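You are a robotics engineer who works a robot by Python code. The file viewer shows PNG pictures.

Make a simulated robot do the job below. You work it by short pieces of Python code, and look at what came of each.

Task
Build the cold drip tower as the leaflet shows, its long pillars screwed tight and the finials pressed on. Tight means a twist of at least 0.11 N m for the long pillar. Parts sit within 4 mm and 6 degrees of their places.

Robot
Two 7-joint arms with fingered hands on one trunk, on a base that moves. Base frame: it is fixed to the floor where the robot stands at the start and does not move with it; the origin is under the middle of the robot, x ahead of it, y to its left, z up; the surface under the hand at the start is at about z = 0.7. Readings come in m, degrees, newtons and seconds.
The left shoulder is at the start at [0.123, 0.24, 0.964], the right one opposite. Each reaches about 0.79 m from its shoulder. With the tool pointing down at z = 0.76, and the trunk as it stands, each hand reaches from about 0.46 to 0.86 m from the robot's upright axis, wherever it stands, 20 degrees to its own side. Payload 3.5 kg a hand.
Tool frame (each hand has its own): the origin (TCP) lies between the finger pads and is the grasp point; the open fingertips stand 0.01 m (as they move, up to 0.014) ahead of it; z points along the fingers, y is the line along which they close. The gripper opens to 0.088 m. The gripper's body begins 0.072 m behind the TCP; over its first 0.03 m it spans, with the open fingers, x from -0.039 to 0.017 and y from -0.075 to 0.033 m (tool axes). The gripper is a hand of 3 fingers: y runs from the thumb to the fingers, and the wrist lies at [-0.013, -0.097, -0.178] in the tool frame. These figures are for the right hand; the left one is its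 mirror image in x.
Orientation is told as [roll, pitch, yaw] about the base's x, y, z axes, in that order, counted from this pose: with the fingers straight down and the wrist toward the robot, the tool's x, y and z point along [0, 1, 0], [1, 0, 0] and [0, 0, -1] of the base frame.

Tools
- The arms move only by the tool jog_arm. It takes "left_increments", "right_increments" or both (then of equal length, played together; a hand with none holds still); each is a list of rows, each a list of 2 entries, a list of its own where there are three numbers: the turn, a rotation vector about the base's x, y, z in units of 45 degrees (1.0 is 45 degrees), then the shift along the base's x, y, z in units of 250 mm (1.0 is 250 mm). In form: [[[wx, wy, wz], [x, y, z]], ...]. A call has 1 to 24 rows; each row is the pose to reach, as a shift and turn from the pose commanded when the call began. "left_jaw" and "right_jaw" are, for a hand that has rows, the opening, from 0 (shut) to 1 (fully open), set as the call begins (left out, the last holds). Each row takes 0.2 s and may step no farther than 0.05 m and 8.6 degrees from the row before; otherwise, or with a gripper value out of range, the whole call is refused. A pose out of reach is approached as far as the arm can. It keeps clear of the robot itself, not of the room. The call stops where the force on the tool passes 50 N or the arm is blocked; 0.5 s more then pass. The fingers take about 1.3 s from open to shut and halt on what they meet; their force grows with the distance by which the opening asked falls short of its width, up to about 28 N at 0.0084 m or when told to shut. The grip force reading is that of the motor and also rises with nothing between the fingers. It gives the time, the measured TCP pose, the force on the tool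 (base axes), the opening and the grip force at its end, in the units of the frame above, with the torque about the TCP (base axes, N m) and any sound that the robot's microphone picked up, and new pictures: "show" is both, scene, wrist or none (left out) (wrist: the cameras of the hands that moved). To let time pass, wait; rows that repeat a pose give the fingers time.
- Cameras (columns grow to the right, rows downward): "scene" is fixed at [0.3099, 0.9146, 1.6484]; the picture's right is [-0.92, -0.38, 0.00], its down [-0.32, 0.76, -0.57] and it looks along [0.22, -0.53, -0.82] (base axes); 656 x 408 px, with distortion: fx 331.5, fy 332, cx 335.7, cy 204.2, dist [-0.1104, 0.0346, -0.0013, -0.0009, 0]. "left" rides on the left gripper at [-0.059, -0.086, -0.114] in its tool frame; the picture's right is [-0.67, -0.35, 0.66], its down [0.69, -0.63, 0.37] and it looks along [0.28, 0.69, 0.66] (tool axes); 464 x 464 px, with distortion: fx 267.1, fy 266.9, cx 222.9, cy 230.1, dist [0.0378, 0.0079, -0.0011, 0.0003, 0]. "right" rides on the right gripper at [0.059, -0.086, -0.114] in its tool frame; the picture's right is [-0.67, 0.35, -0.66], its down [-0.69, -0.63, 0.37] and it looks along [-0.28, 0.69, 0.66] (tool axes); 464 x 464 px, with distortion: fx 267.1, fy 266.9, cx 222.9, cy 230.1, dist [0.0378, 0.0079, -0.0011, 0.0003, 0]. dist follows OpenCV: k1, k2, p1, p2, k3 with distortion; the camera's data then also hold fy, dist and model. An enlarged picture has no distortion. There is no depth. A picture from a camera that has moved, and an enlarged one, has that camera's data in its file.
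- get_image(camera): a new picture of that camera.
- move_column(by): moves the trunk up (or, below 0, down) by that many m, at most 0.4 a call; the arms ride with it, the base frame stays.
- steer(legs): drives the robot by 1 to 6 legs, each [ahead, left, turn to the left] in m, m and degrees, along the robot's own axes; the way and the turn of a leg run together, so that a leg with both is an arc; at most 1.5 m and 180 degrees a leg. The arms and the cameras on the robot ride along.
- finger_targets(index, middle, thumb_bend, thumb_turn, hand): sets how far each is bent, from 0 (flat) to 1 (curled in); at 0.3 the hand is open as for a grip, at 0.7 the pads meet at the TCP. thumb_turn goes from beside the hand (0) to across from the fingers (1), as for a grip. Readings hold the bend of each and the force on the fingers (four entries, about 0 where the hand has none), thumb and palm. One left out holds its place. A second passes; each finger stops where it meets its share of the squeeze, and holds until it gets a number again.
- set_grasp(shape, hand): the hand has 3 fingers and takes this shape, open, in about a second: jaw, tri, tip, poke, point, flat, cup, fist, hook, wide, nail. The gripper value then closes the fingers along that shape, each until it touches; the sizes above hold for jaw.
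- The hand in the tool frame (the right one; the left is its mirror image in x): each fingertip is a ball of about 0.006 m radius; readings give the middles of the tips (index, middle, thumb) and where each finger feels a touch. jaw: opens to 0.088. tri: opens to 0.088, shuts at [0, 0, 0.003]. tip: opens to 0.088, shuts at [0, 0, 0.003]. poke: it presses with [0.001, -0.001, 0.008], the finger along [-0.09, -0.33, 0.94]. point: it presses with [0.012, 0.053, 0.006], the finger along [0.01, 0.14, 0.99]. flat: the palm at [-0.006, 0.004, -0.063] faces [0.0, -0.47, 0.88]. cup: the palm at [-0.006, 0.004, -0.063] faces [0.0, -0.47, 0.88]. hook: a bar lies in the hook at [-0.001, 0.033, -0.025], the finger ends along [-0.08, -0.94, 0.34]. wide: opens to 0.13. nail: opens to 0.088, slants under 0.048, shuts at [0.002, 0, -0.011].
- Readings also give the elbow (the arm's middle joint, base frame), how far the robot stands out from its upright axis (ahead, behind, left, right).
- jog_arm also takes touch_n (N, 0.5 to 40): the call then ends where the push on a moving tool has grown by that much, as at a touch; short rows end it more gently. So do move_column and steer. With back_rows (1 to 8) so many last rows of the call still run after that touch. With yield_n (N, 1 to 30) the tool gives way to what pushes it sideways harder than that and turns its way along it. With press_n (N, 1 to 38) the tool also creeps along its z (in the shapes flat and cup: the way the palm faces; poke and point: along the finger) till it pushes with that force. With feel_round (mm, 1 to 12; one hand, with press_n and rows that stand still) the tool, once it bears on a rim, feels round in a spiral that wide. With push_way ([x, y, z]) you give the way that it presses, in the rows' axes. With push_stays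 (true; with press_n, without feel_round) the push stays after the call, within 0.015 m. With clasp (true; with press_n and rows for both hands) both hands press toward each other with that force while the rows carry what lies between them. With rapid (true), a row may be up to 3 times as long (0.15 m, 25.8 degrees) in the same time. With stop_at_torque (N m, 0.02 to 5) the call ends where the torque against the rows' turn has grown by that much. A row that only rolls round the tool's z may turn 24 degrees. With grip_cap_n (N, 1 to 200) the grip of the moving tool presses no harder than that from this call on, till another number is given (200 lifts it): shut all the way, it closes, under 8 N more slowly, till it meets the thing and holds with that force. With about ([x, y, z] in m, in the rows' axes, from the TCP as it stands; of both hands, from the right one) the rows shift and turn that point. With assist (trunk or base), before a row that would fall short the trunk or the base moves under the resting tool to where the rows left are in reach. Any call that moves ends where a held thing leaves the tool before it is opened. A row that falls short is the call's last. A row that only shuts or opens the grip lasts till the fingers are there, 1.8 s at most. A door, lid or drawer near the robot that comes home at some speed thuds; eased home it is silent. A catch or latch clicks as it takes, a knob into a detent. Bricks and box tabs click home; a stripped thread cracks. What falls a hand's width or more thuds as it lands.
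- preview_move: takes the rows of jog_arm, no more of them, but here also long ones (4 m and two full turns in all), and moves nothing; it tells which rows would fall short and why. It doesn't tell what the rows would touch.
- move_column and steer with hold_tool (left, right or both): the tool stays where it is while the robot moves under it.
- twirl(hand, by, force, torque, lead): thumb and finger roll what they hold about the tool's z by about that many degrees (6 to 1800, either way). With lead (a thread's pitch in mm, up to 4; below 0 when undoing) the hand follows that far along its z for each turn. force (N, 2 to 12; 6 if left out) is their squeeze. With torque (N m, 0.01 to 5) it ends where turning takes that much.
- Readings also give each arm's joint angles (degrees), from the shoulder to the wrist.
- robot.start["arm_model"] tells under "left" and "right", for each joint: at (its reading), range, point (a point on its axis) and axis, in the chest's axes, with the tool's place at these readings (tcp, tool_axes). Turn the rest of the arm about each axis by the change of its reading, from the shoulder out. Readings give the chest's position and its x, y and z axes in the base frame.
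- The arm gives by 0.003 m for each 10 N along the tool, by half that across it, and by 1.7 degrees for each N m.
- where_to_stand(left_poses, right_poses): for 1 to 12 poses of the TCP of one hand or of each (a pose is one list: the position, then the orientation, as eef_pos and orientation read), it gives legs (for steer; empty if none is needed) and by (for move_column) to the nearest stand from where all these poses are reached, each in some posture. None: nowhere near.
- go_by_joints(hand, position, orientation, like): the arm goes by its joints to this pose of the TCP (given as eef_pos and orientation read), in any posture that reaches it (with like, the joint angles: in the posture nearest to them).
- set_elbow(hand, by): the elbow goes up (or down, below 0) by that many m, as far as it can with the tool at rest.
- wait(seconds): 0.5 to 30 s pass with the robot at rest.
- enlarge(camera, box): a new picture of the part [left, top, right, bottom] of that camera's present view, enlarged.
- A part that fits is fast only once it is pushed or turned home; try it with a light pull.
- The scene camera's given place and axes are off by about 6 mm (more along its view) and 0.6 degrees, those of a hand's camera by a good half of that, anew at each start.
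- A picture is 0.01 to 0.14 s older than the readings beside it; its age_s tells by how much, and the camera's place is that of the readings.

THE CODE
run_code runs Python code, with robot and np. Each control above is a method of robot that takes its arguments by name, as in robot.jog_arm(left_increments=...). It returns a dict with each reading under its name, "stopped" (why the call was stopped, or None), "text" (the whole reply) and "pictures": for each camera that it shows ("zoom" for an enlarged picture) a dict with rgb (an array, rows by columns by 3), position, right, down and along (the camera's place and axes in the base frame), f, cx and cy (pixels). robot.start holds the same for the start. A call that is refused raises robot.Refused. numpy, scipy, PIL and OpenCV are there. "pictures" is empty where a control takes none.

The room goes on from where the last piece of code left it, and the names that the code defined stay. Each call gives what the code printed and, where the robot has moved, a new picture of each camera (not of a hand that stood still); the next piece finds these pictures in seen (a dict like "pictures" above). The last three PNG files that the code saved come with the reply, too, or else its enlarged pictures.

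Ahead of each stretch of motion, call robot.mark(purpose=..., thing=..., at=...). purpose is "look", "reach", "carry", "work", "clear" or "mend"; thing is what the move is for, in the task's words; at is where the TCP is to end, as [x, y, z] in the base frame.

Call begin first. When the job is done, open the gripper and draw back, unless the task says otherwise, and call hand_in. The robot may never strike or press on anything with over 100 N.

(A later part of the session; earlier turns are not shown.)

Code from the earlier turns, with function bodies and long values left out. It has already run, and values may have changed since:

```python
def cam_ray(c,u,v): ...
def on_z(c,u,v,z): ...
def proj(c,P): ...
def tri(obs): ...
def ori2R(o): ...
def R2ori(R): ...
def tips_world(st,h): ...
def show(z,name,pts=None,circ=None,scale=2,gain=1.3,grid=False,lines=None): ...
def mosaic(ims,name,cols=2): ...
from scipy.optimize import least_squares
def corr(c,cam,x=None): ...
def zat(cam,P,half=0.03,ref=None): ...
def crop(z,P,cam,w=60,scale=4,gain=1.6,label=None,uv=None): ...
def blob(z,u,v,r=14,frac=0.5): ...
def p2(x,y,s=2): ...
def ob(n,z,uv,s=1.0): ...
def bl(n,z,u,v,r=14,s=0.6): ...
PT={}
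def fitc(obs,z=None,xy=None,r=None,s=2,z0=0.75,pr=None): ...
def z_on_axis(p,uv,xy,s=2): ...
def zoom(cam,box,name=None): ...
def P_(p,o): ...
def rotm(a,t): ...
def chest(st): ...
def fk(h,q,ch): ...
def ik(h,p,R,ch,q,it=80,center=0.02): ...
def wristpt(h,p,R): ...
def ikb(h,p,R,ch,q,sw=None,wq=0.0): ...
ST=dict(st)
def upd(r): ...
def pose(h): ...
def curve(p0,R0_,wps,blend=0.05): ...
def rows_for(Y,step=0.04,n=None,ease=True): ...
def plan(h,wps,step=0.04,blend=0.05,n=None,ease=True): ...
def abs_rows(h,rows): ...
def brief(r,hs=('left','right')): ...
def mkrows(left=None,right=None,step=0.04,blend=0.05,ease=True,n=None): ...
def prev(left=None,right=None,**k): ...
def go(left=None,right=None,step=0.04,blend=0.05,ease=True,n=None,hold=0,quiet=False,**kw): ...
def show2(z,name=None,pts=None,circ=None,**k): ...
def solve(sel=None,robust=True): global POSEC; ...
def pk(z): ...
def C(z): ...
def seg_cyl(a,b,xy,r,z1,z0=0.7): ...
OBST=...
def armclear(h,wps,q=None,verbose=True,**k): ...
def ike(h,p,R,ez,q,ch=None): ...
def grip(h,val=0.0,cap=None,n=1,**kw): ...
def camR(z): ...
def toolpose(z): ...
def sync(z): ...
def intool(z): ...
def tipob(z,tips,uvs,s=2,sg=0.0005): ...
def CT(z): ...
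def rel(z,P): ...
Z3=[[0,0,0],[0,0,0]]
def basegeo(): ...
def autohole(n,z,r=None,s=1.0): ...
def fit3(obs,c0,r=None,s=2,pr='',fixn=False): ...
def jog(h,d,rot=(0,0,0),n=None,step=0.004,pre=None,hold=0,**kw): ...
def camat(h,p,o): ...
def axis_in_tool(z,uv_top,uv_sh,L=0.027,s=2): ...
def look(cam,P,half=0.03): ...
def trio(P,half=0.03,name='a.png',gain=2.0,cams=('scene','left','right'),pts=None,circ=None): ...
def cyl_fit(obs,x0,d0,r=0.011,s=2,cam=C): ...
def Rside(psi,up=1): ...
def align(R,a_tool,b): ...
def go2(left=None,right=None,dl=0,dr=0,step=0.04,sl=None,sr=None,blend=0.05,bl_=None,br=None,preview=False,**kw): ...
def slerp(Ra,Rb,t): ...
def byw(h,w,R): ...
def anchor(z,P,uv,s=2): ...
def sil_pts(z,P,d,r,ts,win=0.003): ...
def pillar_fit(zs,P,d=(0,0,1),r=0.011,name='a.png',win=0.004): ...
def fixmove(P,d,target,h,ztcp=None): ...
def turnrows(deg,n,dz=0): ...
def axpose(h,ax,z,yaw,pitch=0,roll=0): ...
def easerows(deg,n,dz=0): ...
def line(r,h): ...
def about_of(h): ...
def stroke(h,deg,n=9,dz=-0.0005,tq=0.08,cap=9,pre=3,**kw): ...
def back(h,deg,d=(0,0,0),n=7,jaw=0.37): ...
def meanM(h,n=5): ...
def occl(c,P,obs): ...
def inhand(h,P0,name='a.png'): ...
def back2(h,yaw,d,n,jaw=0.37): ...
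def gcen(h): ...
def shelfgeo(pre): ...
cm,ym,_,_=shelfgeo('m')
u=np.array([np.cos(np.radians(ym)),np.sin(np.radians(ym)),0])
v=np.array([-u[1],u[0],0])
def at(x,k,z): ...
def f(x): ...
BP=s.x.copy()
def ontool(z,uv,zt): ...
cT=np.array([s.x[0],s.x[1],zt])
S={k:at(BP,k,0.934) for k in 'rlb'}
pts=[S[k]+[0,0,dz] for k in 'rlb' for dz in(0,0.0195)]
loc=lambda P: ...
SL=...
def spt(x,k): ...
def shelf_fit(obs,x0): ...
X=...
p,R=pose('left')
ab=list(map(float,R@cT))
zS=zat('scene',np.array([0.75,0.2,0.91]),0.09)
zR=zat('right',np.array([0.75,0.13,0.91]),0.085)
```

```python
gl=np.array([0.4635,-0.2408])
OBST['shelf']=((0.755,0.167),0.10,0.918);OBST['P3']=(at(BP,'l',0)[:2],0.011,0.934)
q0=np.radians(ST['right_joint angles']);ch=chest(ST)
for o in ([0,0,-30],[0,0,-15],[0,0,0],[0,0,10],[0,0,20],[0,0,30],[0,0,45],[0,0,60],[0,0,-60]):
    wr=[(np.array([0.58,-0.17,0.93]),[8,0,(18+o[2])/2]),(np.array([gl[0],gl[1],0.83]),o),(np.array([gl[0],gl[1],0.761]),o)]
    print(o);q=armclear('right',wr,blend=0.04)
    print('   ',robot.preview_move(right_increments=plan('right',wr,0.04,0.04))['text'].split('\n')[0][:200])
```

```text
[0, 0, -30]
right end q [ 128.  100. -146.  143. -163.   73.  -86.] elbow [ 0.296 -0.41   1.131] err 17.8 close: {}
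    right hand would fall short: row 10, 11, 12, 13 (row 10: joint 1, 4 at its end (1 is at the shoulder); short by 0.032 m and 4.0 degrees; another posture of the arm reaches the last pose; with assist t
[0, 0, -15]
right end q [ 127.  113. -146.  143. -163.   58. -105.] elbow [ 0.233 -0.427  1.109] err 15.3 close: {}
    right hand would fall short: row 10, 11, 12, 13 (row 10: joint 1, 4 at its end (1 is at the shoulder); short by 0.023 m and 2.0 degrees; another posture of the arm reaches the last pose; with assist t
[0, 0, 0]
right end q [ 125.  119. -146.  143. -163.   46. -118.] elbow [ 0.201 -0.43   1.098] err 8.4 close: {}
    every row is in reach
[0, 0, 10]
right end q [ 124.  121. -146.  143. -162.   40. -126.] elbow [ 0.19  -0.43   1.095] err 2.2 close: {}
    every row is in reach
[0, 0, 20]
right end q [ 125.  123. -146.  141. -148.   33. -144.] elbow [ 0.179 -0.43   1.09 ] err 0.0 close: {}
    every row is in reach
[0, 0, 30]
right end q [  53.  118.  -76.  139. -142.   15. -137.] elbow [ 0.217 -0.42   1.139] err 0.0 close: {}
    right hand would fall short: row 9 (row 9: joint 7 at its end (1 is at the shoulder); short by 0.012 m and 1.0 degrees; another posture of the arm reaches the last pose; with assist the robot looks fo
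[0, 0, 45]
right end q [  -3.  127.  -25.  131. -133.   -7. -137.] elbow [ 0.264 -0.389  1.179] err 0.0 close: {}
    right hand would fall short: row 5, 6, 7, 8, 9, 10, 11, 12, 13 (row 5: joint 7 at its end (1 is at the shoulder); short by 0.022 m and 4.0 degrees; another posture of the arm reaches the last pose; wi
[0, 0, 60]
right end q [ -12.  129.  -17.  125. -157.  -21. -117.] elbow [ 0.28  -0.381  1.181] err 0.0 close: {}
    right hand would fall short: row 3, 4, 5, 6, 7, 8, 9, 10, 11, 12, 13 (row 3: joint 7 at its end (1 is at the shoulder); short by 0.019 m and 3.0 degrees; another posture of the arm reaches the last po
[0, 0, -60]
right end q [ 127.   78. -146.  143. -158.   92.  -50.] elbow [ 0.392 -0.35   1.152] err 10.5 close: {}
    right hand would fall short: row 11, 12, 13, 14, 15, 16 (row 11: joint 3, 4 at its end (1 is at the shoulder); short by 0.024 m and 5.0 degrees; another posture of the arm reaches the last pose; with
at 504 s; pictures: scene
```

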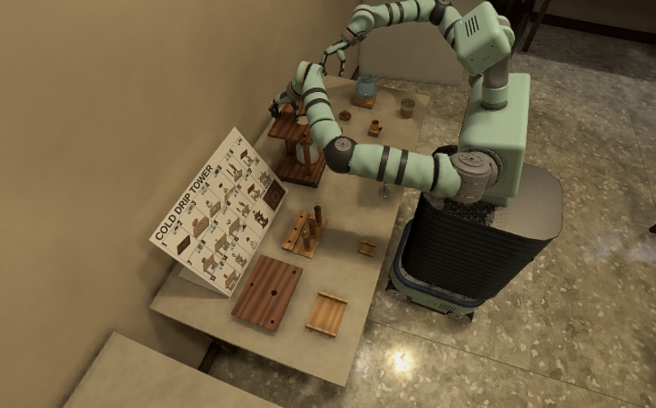

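```python
sp1=np.array([0.5853,0.4058]);sp2=np.array([0.5825,0.456]);sp3=np.array([0.580,0.506])
p,R=pose('left')
wl=[(np.array([p[0],p[1],0.965]),[0,0,5]),(np.array([0.70,0.29,0.985]),[0,0,-12]),(np.array([sp1[0],sp1[1],0.94]),[0,0,-30])]
wr=[(np.array([0.59,-0.17,0.92]),[8,0,17]),(np.array([gl[0]+0.012,gl[1]+0.003,0.815]),[0,0,18]),(np.array([gl[0]-0.0005,gl[1]+0.0014,0.79]),[0,0,18])]
armclear('left',wl,blend=0.025);q=armclear('right',wr+[(np.array([gl[0],gl[1],0.761]),[0,0,18])],blend=0.03)
pv=go2(left=wl,right=wr,dl=2,bl_=0.025,br=0.03,sr=0.03,preview=True)
if 'every row' in pv['text']:
    robot.mark(purpose='reach',thing='coffee glass',at=[float(gl[0]),float(gl[1]),0.761])
    r=go2(left=wl,right=wr,dl=2,bl_=0.025,br=0.03,sr=0.03,left_jaw=0.86,right_jaw=0.92)
    zR=zat('right',np.array([gl[0],gl[1],0.755]),0.055);show2(zR,'a.png',gain=2,circ=[((gl[0],gl[1],0.767),0.030)])
    zS=zat('scene',np.array([0.745,0.165,0.91]),0.11);show2(zS,'b.png',gain=2)
    zL=zat('left',np.array([0.745,0.165,0.91]),0.11);show2(zL,'c.png',gain=2)
```

```text
left end q [ 68. 106. -43. 121. 117. -61.  27.] elbow [0.266 0.621 1.116] err 0.0 close: {}
right end q [ 125.  123. -146.  141. -152.   34. -140.] elbow [ 0.181 -0.43   1.091] err 0.0 close: {}
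15 every row is in reach
left fingertips at the last pose, as now bent (base frame): [[0.612, 0.383, 0.934], [0.619, 0.396, 0.934], [0.555, 0.422, 0.935]]
right fingertips at the last pose, as now bent (base frame): [[0.487, -0.225, 0.786], [0.491, -0.239, 0.786], [0.439, -0.246, 0.787]]
t 508.4 stopped: None
  left [0.5848, 0.405, 0.9391] [0.0, 0.3, -29.8] F [-0.6, 0.3, -0.7] M [-0.02, -0.05, -0.02] open 0.077 gf 0.1
     q [64.5, 105.0, -38.2, 121.3, 117.0, -62.1, 28.2] elb [0.2646, 0.62, 1.1141] ff [0.0, 0.1, 0.0, 0.0, 0.1, 0.0]
  right [0.4627, -0.239, 0.7901] [-0.1, 0.0, 17.9] F [-0.5, 0.6, -0.5] M [0.05, 0.04, -0.04] open 0.0776 gf 0.0
     q [122.9, 127.7, -136.3, 144.2, -140.1, 39.7, -152.0] elb [0.156, -0.4274, 1.0896] ff [0.0, 0.0, 0.0, 0.0, 0.0, 0.0]
  > left joints allow a turn about the tool's z of: [70.0, -90.0]
  > right joints allow a turn about the tool's z of: [0.0, -10.0]
at 508 s; pictures: scene, right, left, a.png, b.png, c.png
```

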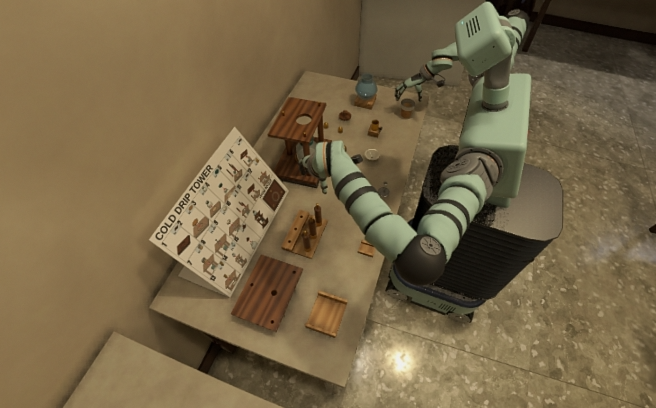

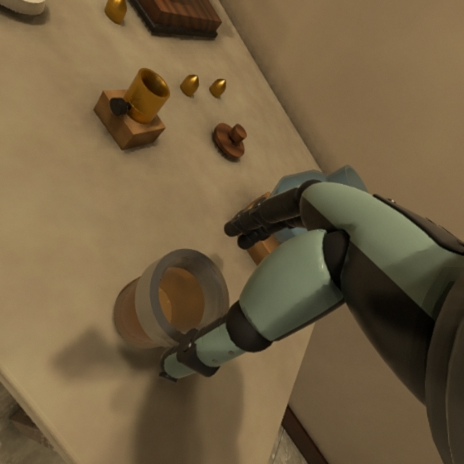

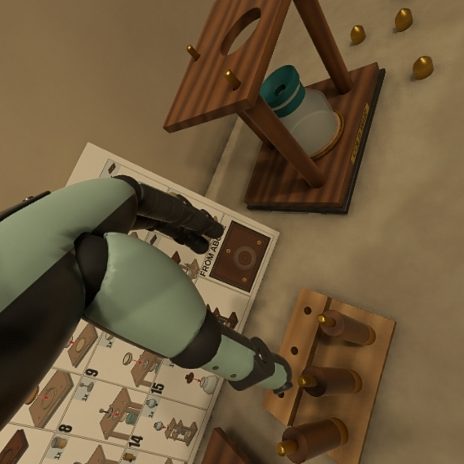

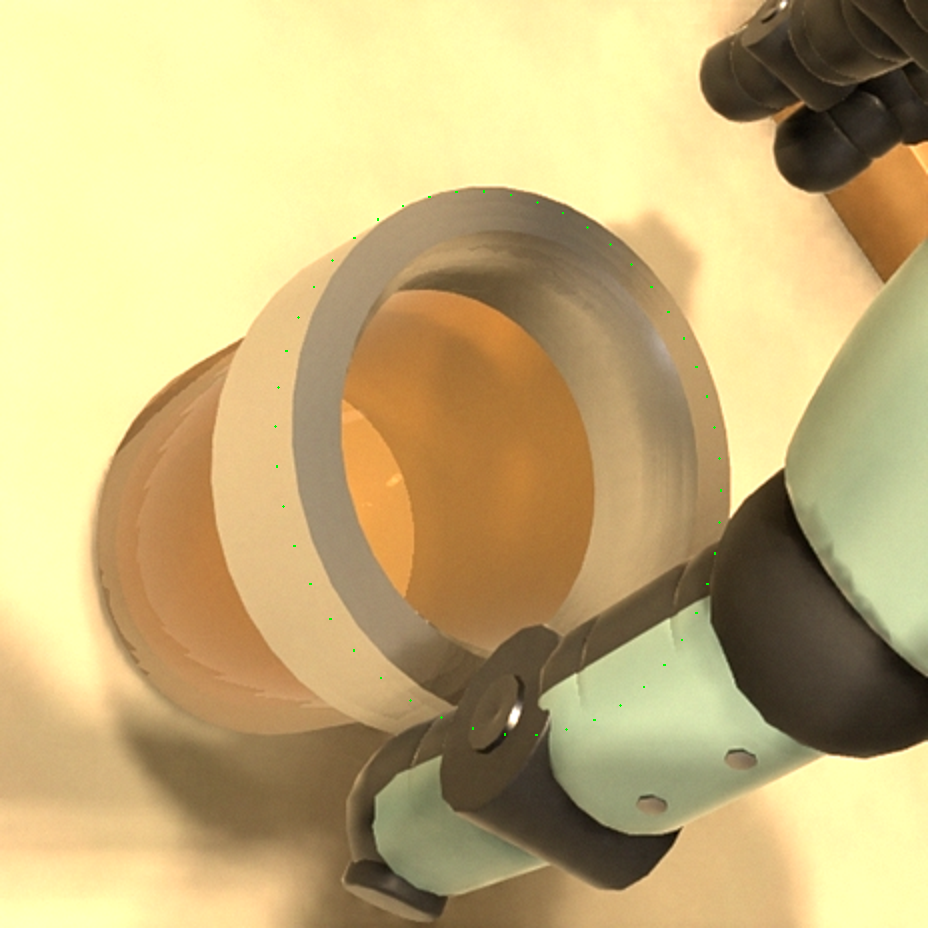

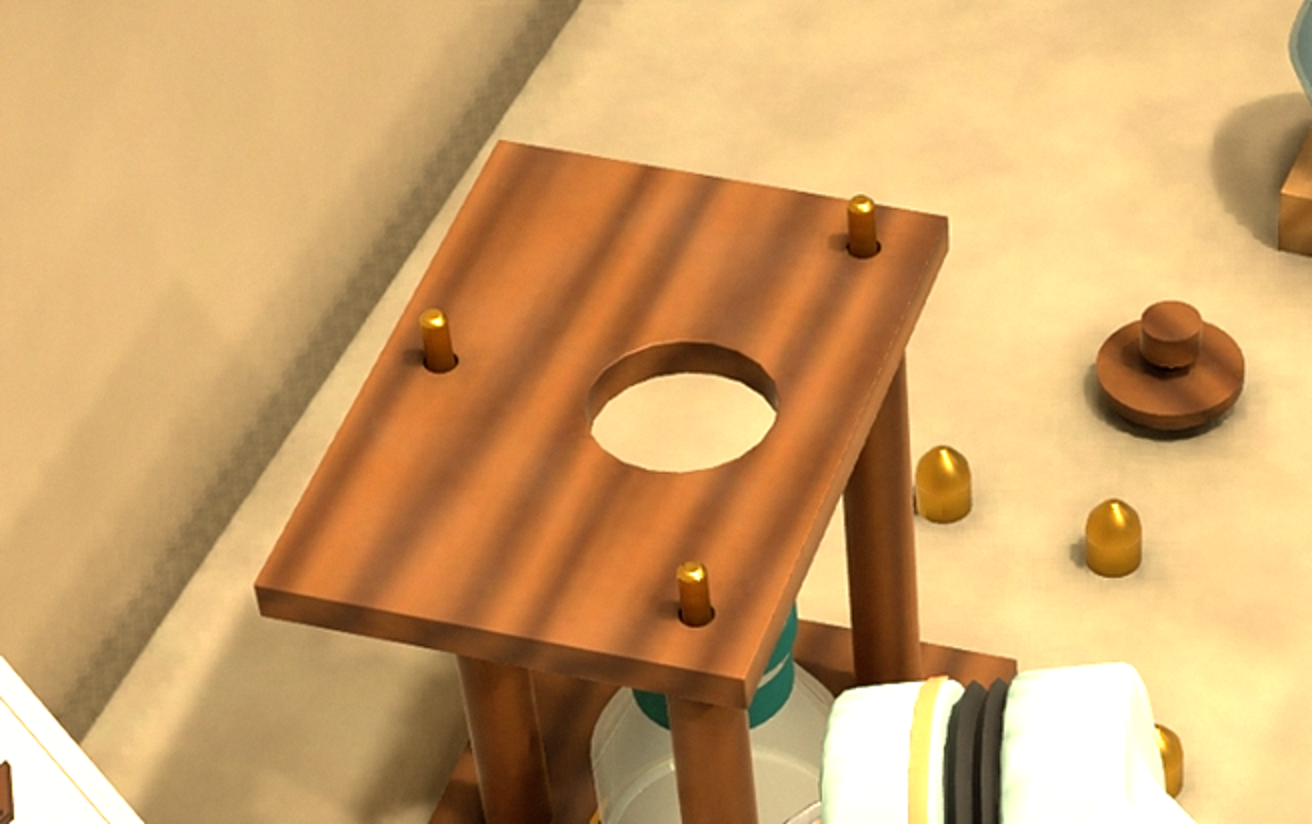

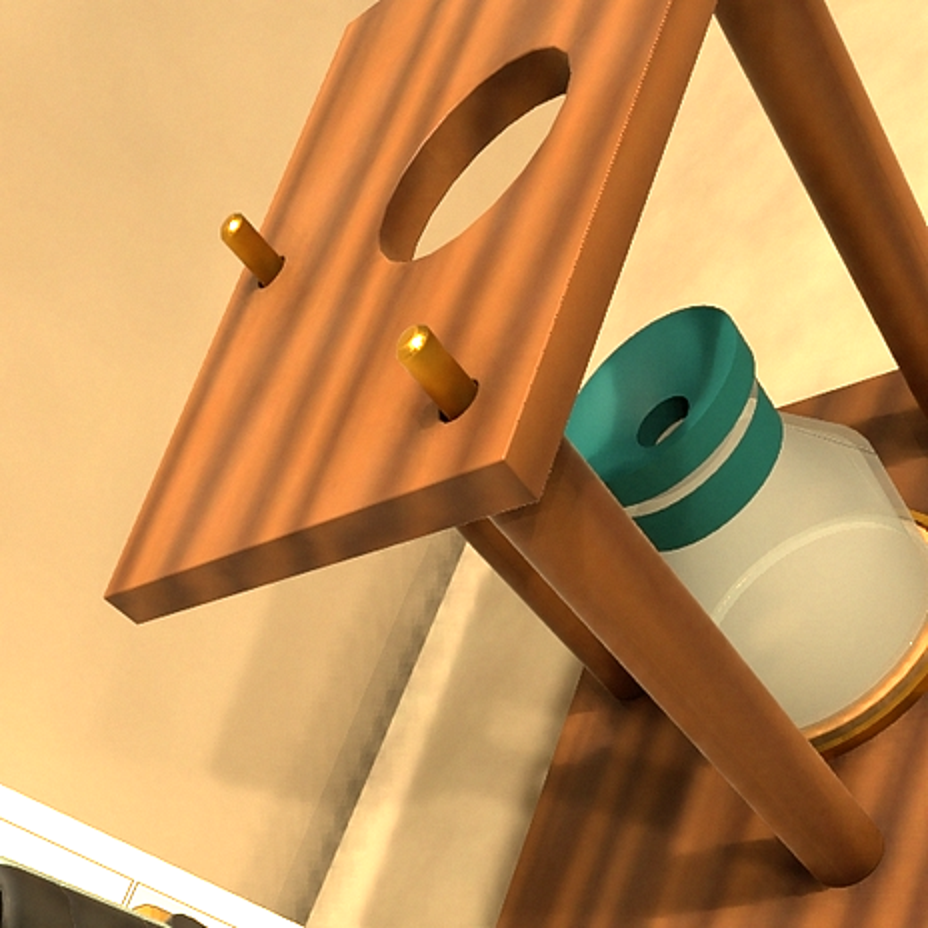

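```python
X=shelf_fit([(zS,{'b':(440,361),'l':(696,614),'r':(863,247),'fl':(255,586),'nl':(746,681),'fr':(499,141),'nr':(947,217)},1),(zL,{'b':(271,272),'l':(459,401),'fl':(104,598),'nl':(505,460)},0.4)],np.array([BP[0],BP[1],0.916,0,0,BP[2]]))
xh=fitc([(zS,[(586,408),(600,374),(640,349),(690,341),(740,351),(772,380),(780,410),(765,443),(725,466),(675,472),(625,461),(595,437)])],z=X[2],pr='hole')
for k,a,b in(('b',(432,314),(231,222)),('l',(691,566),(412,338))): print(k,tri([(C(zS),*p2(*a)),(C(zL),*p2(*b))]),at(BP,k,0.934))
print(on_z(C(zS),*p2(860,199),0.934),at(BP,'r',0.934))
top=[(293,440),(305,340),(345,260),(410,205),(490,187),(570,205),(640,258),(695,340),(726,440),(729,510),(305,530),(345,610),(400,675)]
xg=fitc([(zR,top)],z=0.767,pr='glass');print(rel(zR,xg[:3]))
xg2=fitc([(zR,[(212,470),(225,375),(260,310),(222,555),(260,640),(330,703)])],xy=xg,r=xg[3],z0=0.75,pr='collar bottom')
xg3=fitc([(zR,[(93,540),(108,465),(105,625),(150,685),(220,726)])],xy=xg,z=0.70,pr='foot')
xg4=fitc([(zR,[(342,440),(355,340),(400,270),(490,230),(580,255),(650,325),(692,420),(360,540),(410,605)])],z=0.767,pr='inner')
zV=zat('right',np.array([0.545,-0.082,0.74]),0.045);show2(zV,'a.png',gain=2)
zV2=zat('scene',np.array([0.545,-0.082,0.74]),0.045);show2(zV2,'b.png',gain=2)
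```

```text
shelf [ 0.7375  0.1652  0.916  -0.1397 -0.0256  7.3093] res [ 0.6  0.8  0.5  0.4  0.2  0.4 -0.5 -0.4 -0.3 -1.  -0.7 -0.6  0.4 -0.3  0.1  0.5  0.1  0.7 -0.   0.2  0.1  0.2]
hole [0.7371 0.1651 0.916  0.0275] rms mm 0.42
b (array([0.811 , 0.1718, 0.9309]), [0.0002212113811481651, 0.0002212113811479025]) [0.8091 0.1747 0.934 ]
l (array([0.6994, 0.2363, 0.9307]), [0.00011105321098614697, 0.00011105321098619428]) [0.6976 0.2389 0.934 ]
[0.7175 0.0847 0.934 ] [0.7179 0.084  0.934 ]
glass [ 0.4653 -0.2412  0.767   0.03  ] rms mm 0.18
[-0.0019 -0.0007  0.022 ]
collar bottom [ 0.4653 -0.2412  0.7488  0.03  ] rms mm 0.20
foot [ 0.4653 -0.2412  0.7     0.0241] rms mm 0.37
inner [ 0.4653 -0.2412  0.767   0.0245] rms mm 0.23
at 508 s; pictures: a.png, b.png
```

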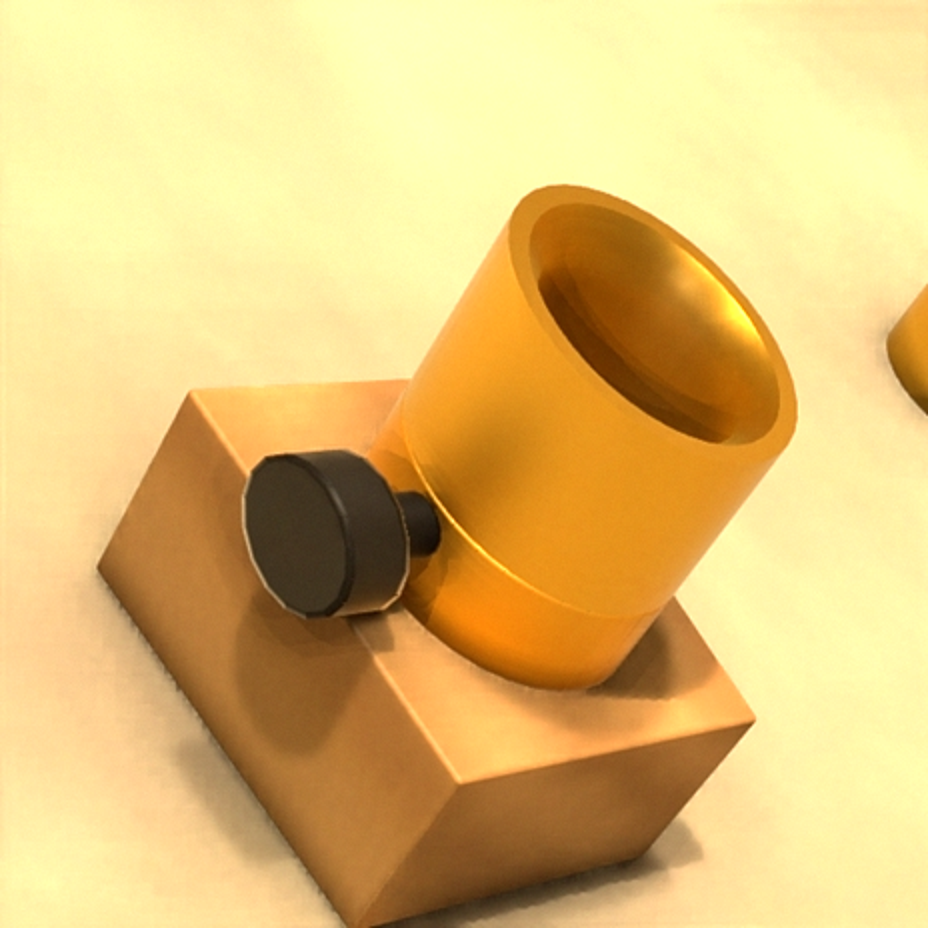

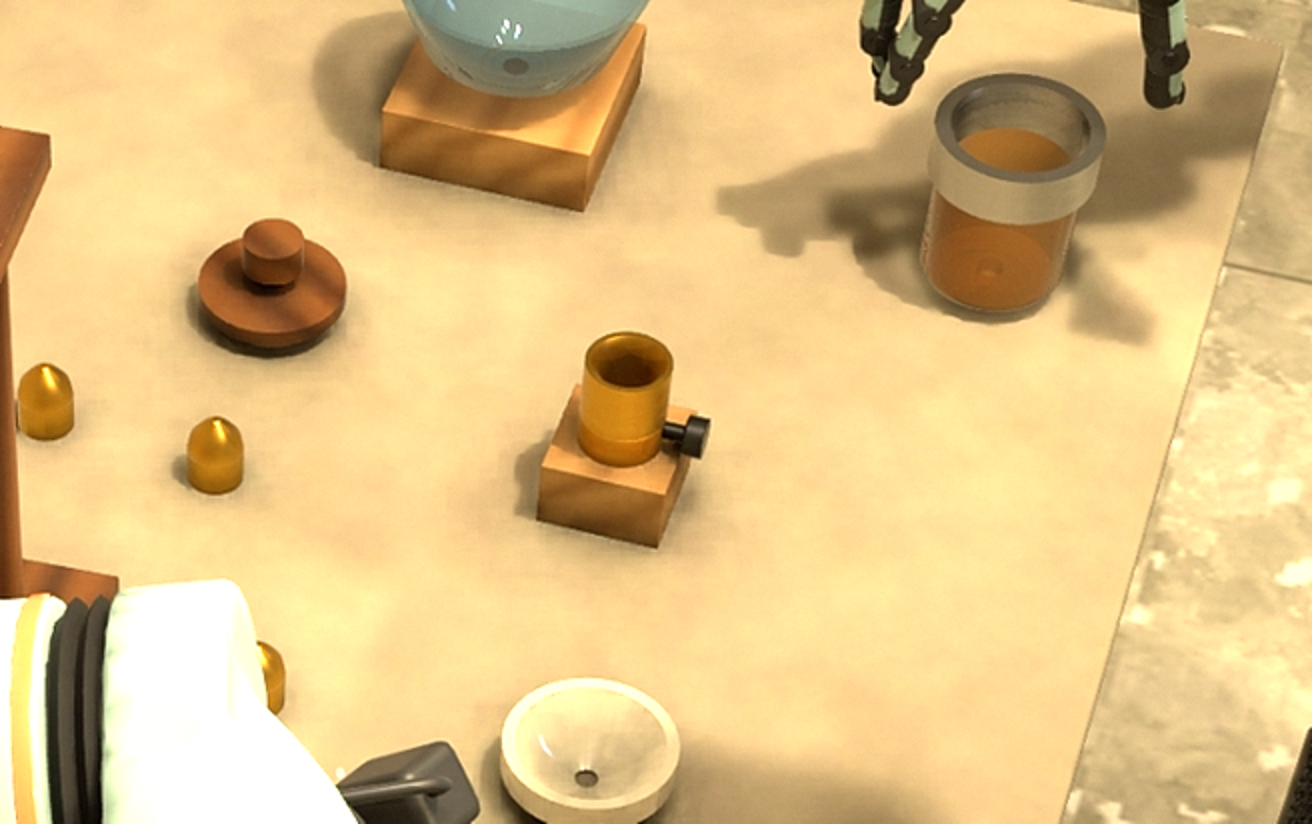

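```python
xv=fitc([(zV,[(510,225),(525,196),(560,184),(620,195),(690,240),(755,310),(793,390),(792,435),(760,460),(710,456),(640,425),(570,365),(525,295)]),(zV2,[(585,361),(600,339),(630,332),(660,340),(673,362),(658,385),(628,391),(598,382)])],z0=0.76,pr='valve top')
K=tri([(C(zV),*p2(327,533)),(C(zV2),*p2(697,437))]);print(K,np.degrees(np.arctan2(*(xv[:2]-K[0][:2])[::-1])))
Kf=on_z(C(zV),*p2(297,537),K[0][2]);print(Kf,np.degrees(np.arctan2(*(xv[:2]-Kf[:2])[::-1])))
bl=[on_z(C(zV),*p2(*q),0.726) for q in((190,391),(457,784),(755,719))];print(bl,np.degrees(np.arctan2(*(bl[2]-bl[1])[1::-1])))
CEN=np.array([0.7374,0.1652]);BP[:3]=[0.7375,0.1652,7.35]
p,R=pose('right');t=rel(zR,xg[:3]);d=R@np.array([t[0]+0.0012,t[1],t[2]+0.0055]);print(d)
r=jog('right',d,n=5,pre=0.5)
r=grip('right',0.0,12,n=4);print(r['right_touch'],r['right_mean force']);gcen('right')
```

```text
valve top [ 0.5554 -0.0828  0.7598  0.0149] rms mm 0.76
(array([ 0.5288, -0.0847,  0.7339]), [0.0012295118614736166, 0.0012295118614736795]) 4.015112965288994
[ 0.5269 -0.0849  0.7339] 4.129581270595372
[array([ 0.5329, -0.0631,  0.726 ]), array([ 0.5349, -0.1066,  0.726 ]), array([ 0.5783, -0.104 ,  0.726 ])] 3.416220156390263
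[-0.0005 -0.0009 -0.0275]
t 510.4 stopped: None
  right [0.4619, -0.2381, 0.7638] [0.0, 0.1, 17.9] F [-0.9, -0.8, -0.5] M [0.01, 0.0, 0.03] open 0.0776 gf 0.1
     q [119.6, 121.2, -141.5, 141.7, -154.0, 33.2, -135.7] elb [0.1818, -0.4267, 1.1017] ff [0.0, 0.0, 0.1, 0.1, 0.0, 0.0]
  > right joints allow a turn about the tool's z of: [0.0, -10.0]
t 512.4 stopped: None
  right [0.4618, -0.2381, 0.7639] [-0.1, 0.1, 17.9] F [-0.6, -0.6, 0.3] M [-0.04, -0.01, 0.04] open 0.0519 gf 12.1
     q [119.6, 121.2, -141.5, 141.7, -154.0, 33.2, -135.7] elb [0.1818, -0.4267, 1.1017] ff [8.1, 3.7, 0.0, 0.0, 12.2, 0.0]
  > right joints allow a turn about the tool's z of: [0.0, -10.0]
   tips [[0.0049, 0.0324, 0.003], [-0.0088, 0.0329, 0.004], [-0.0003, -0.0331, 0.0018]]
[[0.0057, 0.0291, 0.003], [-0.0084, 0.0291, 0.0031], [-0.0006, -0.0308, 0.0022]] [-0.16, -0.08, 0.15]
grip centre mm [-3.1  0.1] thumb x -0.3 r 33.3
at 512 s; pictures: scene, right
```

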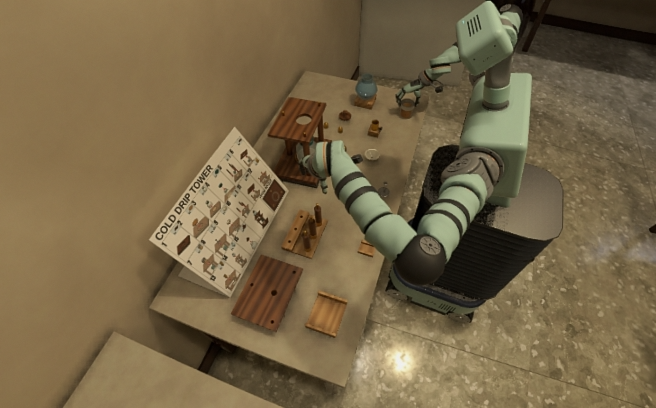

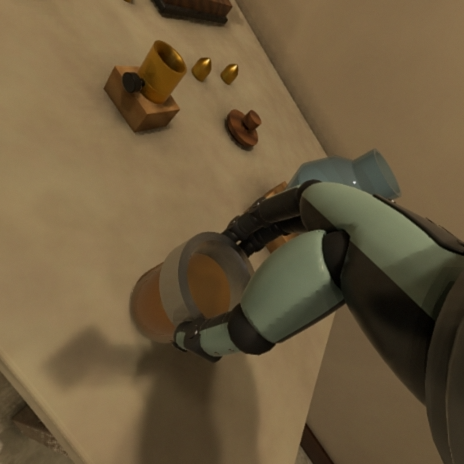

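```python
OBST.pop('glass',None)
p,R=pose('right')
Pf,of=axpose('right',CEN,0.987,28)
wr=[(p+[0.004,0.001,0.03],[0,0,18]),(np.array([0.53,-0.185,0.88]),[0,0,18]),(np.array([0.66,0.04,1.02]),[0,0,24]),(Pf+[-0.004,-0.004,0.03],of),(Pf,of)]
armclear('right',wr,blend=0.03)
pv=go2(right=wr,br=0.03,sr=0.033,preview=True)
if 'every row' in pv['text']:
    robot.mark(purpose='carry',thing='coffee glass',at=[float(Pf[0]),float(Pf[1]),0.929])
    r=go2(right=wr,br=0.03,sr=0.033)
    c3=np.array([*CEN,0.916])
    zs=trio(c3+[0,0,0.03],0.06,circ=[(c3,0.0275)])
```

```text
right end q [ 134.   30. -106.   66.  -88.   57. -159.] elbow [ 0.473 -0.109  1.193] err 0.0 close: {}
21 every row is in reach
right fingertips at the last pose, as now bent (base frame): [[0.764, 0.185, 0.983], [0.771, 0.173, 0.983], [0.709, 0.15, 0.984]]
t 517.7 stopped: None
  right [0.7388, 0.1648, 0.985] [-0.2, -0.1, 28.0] F [0.6, 0.7, -1.1] M [0.03, 0.0, 0.0] open 0.0517 gf 11.8
     q [131.3, 32.5, -98.1, 68.2, -97.2, 62.0, -158.2] elb [0.4787, -0.122, 1.181] ff [8.6, 4.2, 0.1, 0.0, 11.9, 0.1]
  > right joints allow a turn about the tool's z of: [50.0, 0.0]
at 518 s; pictures: scene, right, a.png, b.png, c.png
```

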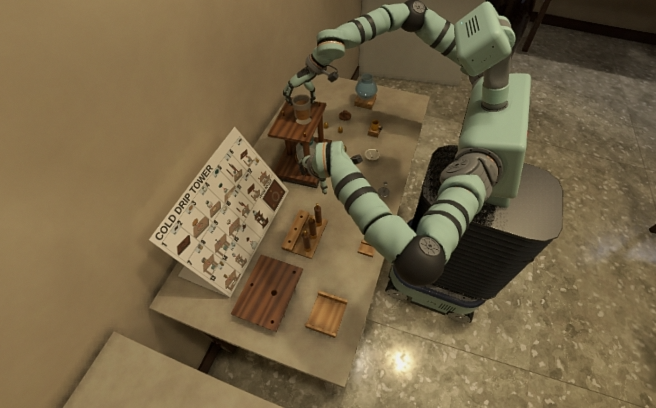

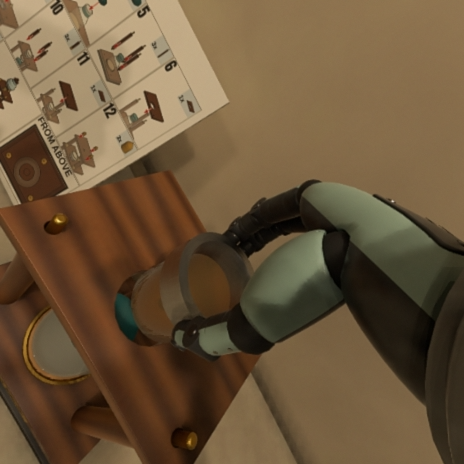

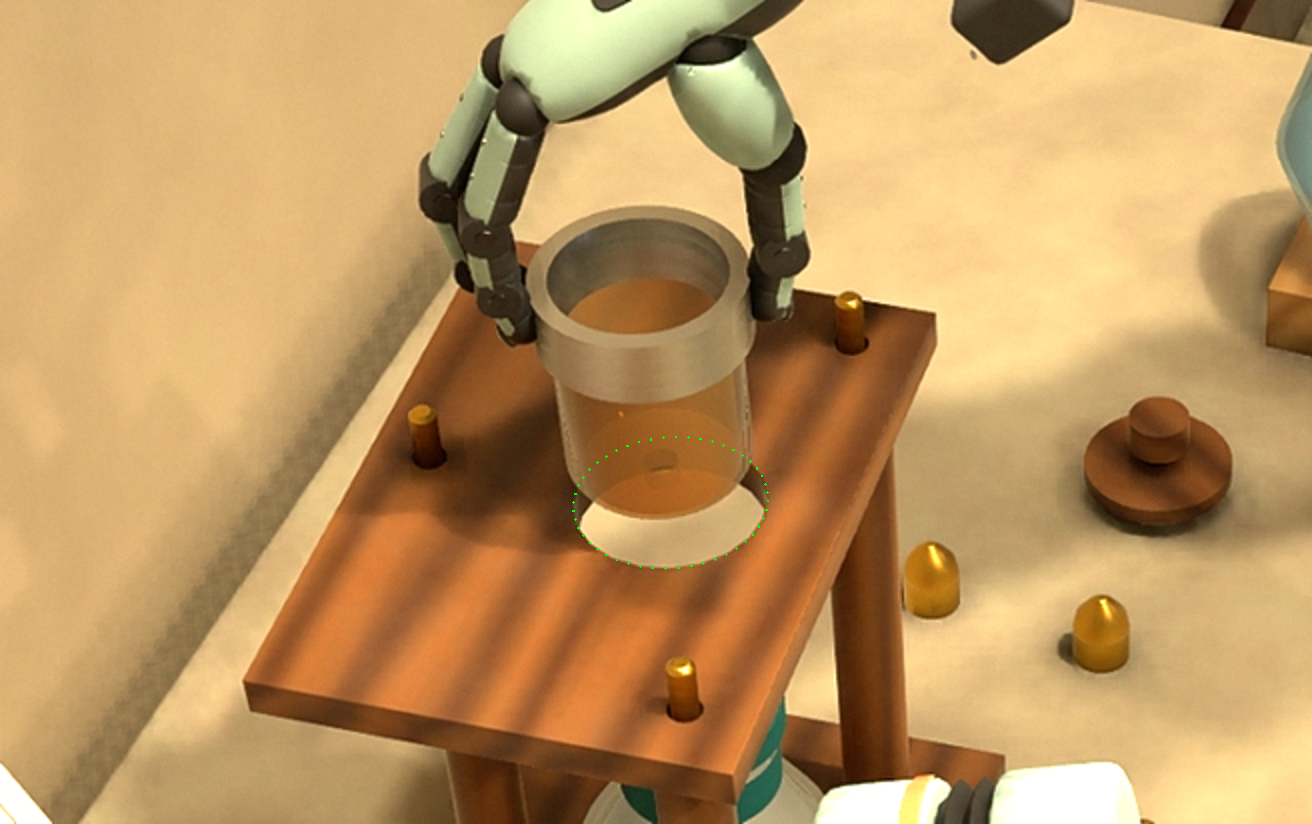

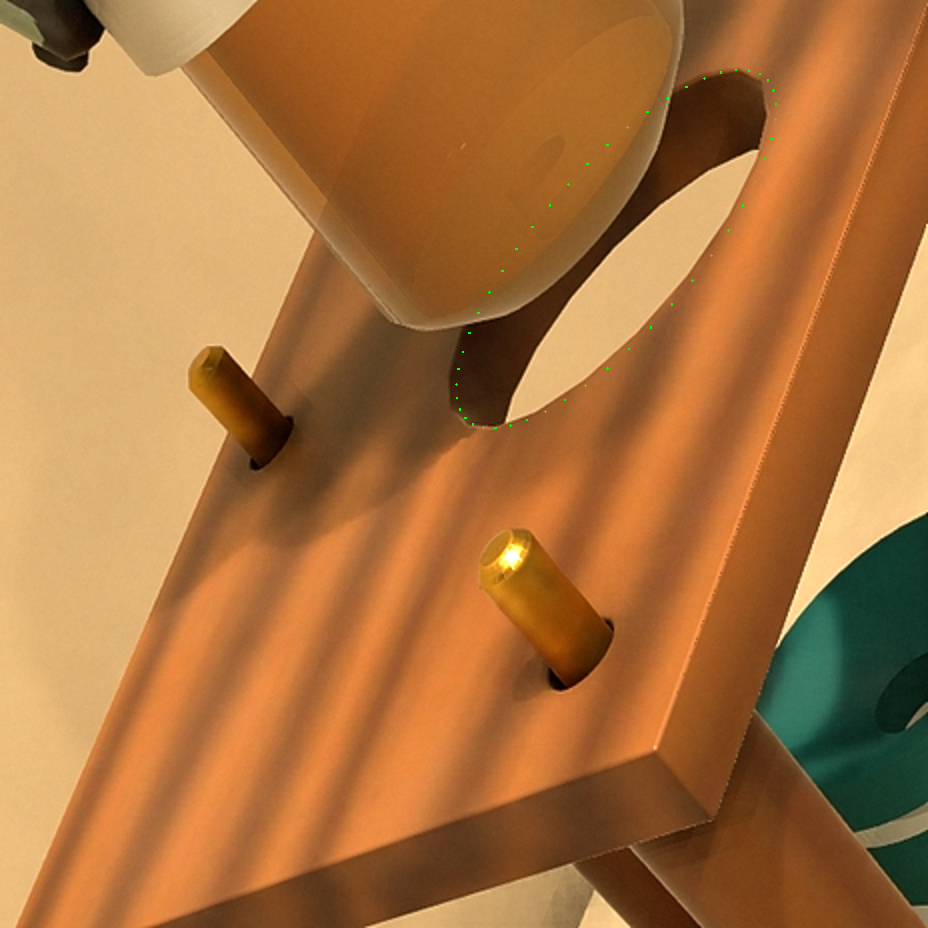

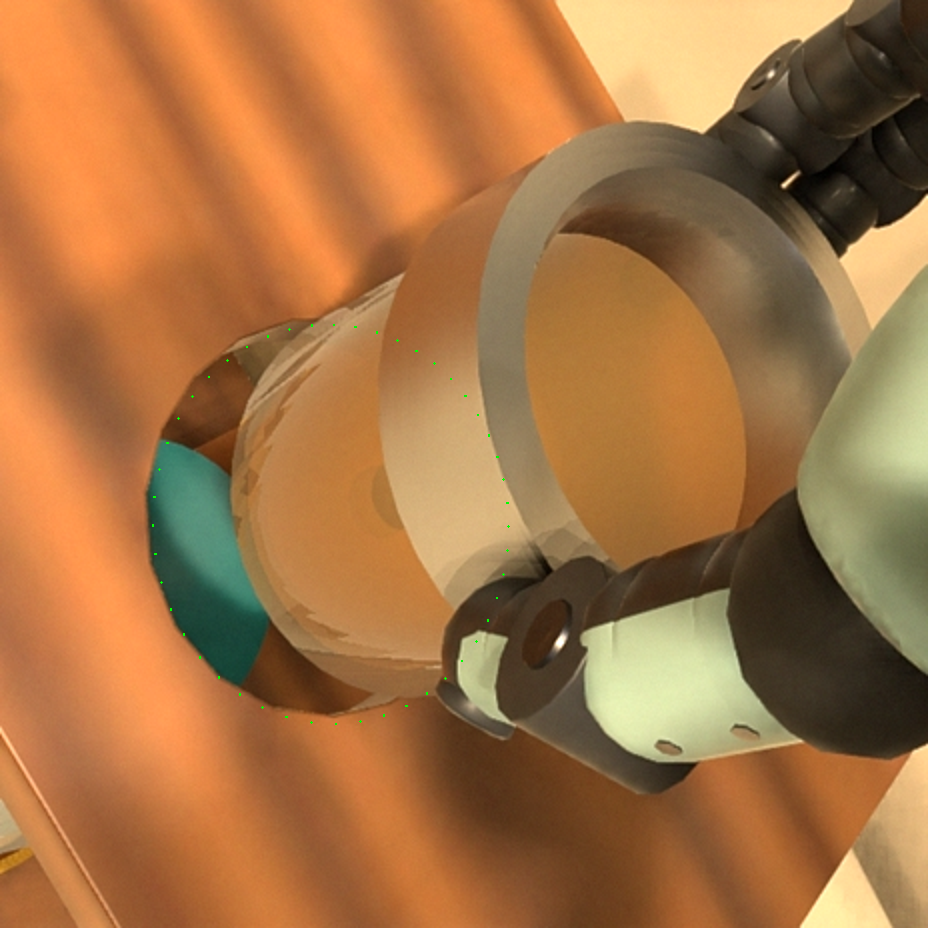

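```python
def anchor_circle(z,pts,c3,r):
    x=fitc([(z,pts)],z=c3[2],r=r);e=anchor(z,c3,(proj(C(z),x[:3])[0]+.5)*2-.5);print(z['cam'],'anchored',(e*1000).round(1))
anchor_circle(zs['right'],[(300,319),(250,335),(195,380),(160,440),(146,510),(158,590),(200,660),(260,703),(330,716),(390,702)],c3,0.0275)
anchor_circle(zs['left'],[(680,90),(740,69),(768,90),(762,145),(730,225),(650,325),(570,395),(505,425),(465,425),(450,395),(463,330)],c3,0.0275)
gt=fitc([(zs['right'],[(478,360),(485,260),(520,185),(575,138),(640,121),(710,135),(790,190),(845,270),(490,450),(535,548)]),(zs['scene'],[(526,285),(545,243),(595,214),(650,206),(705,218),(742,252),(748,290),(715,330),(640,348),(570,336),(538,313)])],r=0.030,z0=0.99,pr='top')
gb=tri([(C(zs['scene']),*p2(660,460)),(C(zs['left']),*p2(545,157))]);print(gb)
print((gt[:2]-CEN)*1000,(gb[0][:2]-CEN)*1000)
```

```text
right anchored [ 0.3 -1.3  0.3]
left anchored [-0.6 -0.5 -0.3]
top [0.7409 0.1633 0.9906 0.03  ] rms mm 0.48
(array([0.7407, 0.1614, 0.9278]), [0.0009006152458987301, 0.0009006152458988572])
[ 3.4524 -1.8628] [ 3.3471 -3.7987]
at 518 s; pictures: none, as the robot has not moved
```

```python
r=jog('right',[-0.0034,0.0022,-0.059],[0.8,0,0],step=0.004,pre=0.1,touch_n=3)
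zS=zat('scene',c3+[0,0,0.01],0.06);show2(zS,'a.png',gain=2)
zL=zat('left',c3+[0,0,0.0],0.06);show2(zL,'b.png',gain=2)
```

```text
t 521.4 stopped: stopped in row 15 (right hand): the force on the tool changed by as much as was asked; the commanded pose now lies on the row's line, as far along as the tool got
  right [0.7352, 0.168, 0.9311] [0.5, -0.7, 28.0] F [-0.4, 0.2, 0.3] M [0.02, -0.02, 0.0] open 0.0515 gf 11.9
     q [126.9, 32.6, -99.9, 73.6, -102.7, 55.3, -148.6] elb [0.4887, -0.1286, 1.156] ff [8.4, 4.4, 0.1, 0.1, 11.9, 0.0]
  > right joints allow a turn about the tool's z of: [60.0, -10.0]
  > stopped in row 15 (right hand): the force on the tool changed by as much as was asked; the commanded pose now lies on the row's line, as far along as the tool got
at 521 s; pictures: scene, right, a.png, b.png
```

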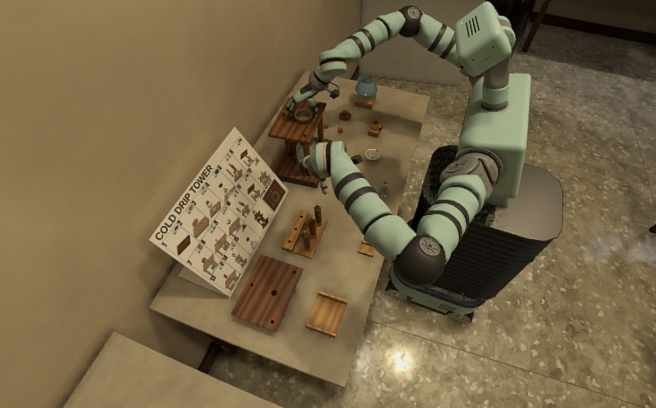

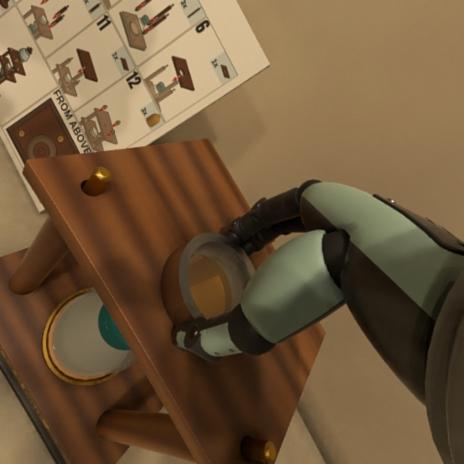

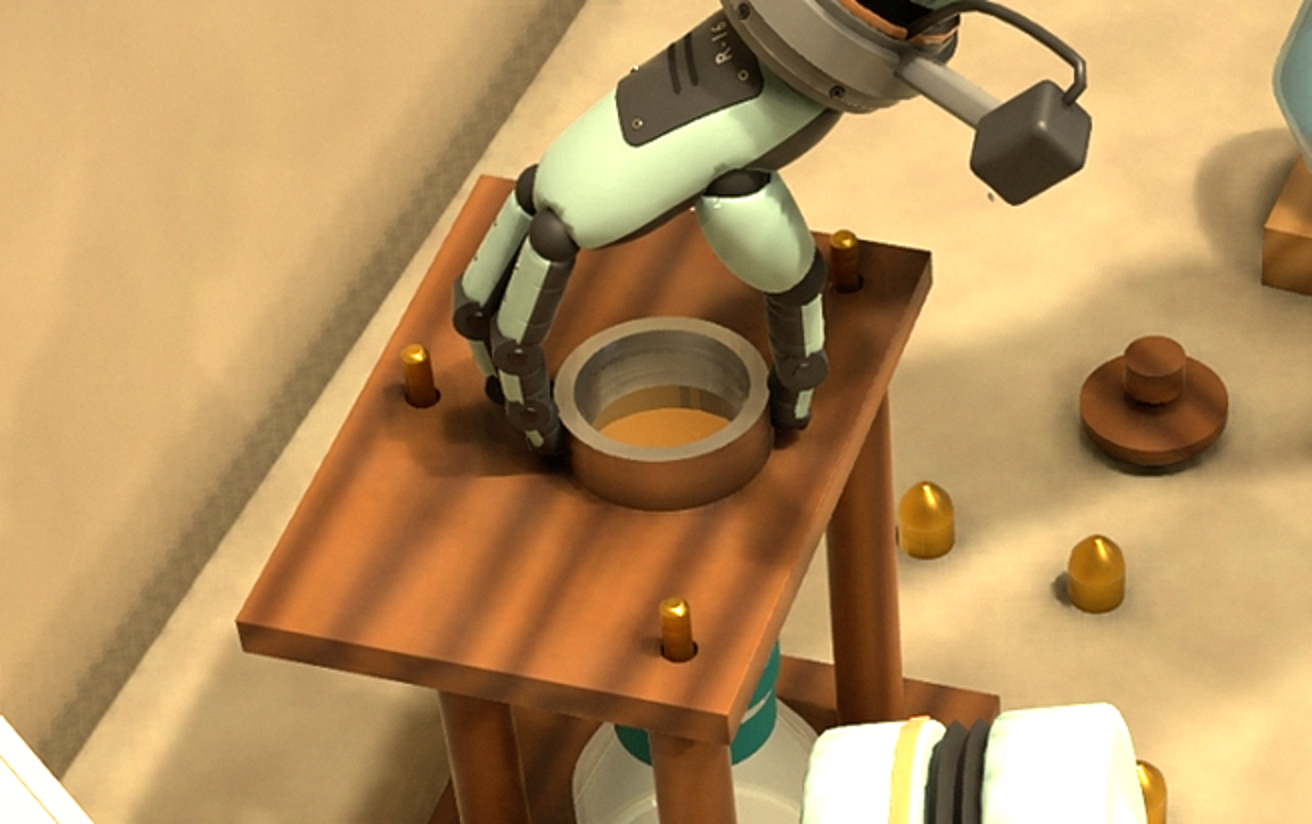

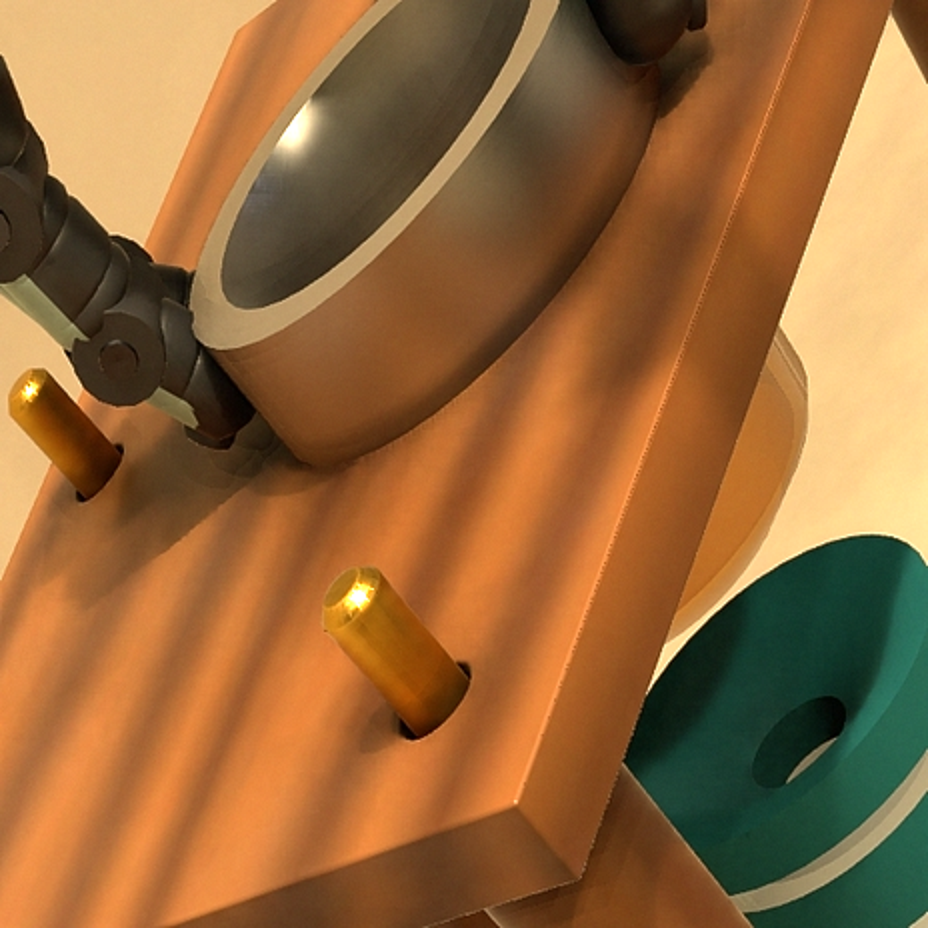

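```python
sv=np.array([0.424,0.1945])
p,R=pose('right')
for yaw in (55,):
    Ph,oh=axpose('right',sv,0.778,yaw)
    wr=[(np.array([p[0],p[1],0.975]),[0,0,28]),(np.array([0.60,0.17,0.985]),[0,0,36]),(Ph+[0.01,0,0.07],[0,0,yaw-2]),(Ph,oh)]
    q=armclear('right',wr+[(Ph-[0,0,0.03],oh)],blend=0.025)
    pv=go2(right=wr,dr=2,br=0.025,preview=True)
if 'every row' in pv['text']:
    robot.mark(purpose='reach',thing='sieve',at=[0.424,0.1945,0.75])
    rows=[Z3]*2+plan('right',wr,0.04,0.025)
    k=8
    r=upd(robot.jog_arm(right_increments=rows,right_jaw=0.80));brief(r,['right'])
    top=np.array([*sv,0.753])
    zs=trio(top-[0,0,0.02],0.04,cams=('scene','right'),circ=[(top,0.007),((*sv,0.703),0.021)])
```

```text
right end q [ 119.   22. -109.  126. -163.   63.  -95.] elbow [ 0.504 -0.085  1.097] err 1.1 close: {}
16 every row is in reach
right fingertips at the last pose, as now bent (base frame): [[0.437, 0.224, 0.774], [0.449, 0.217, 0.774], [0.403, 0.168, 0.775]]
t 526.3 stopped: None
  right [0.4219, 0.1944, 0.7774] [0.2, 0.3, 55.1] F [-0.3, 0.0, 0.2] M [0.0, 0.04, -0.02] open 0.069 gf 0.0
     q [121.5, 24.4, -105.3, 129.1, -159.0, 64.0, -97.1] elb [0.5022, -0.0978, 1.1175] ff [0.0, 0.1, 0.0, 0.1, 0.0, 0.0]
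  > right joints allow a turn about the tool's z of: [70.0, -70.0]
at 526 s; pictures: scene, right, a.png, b.png
```

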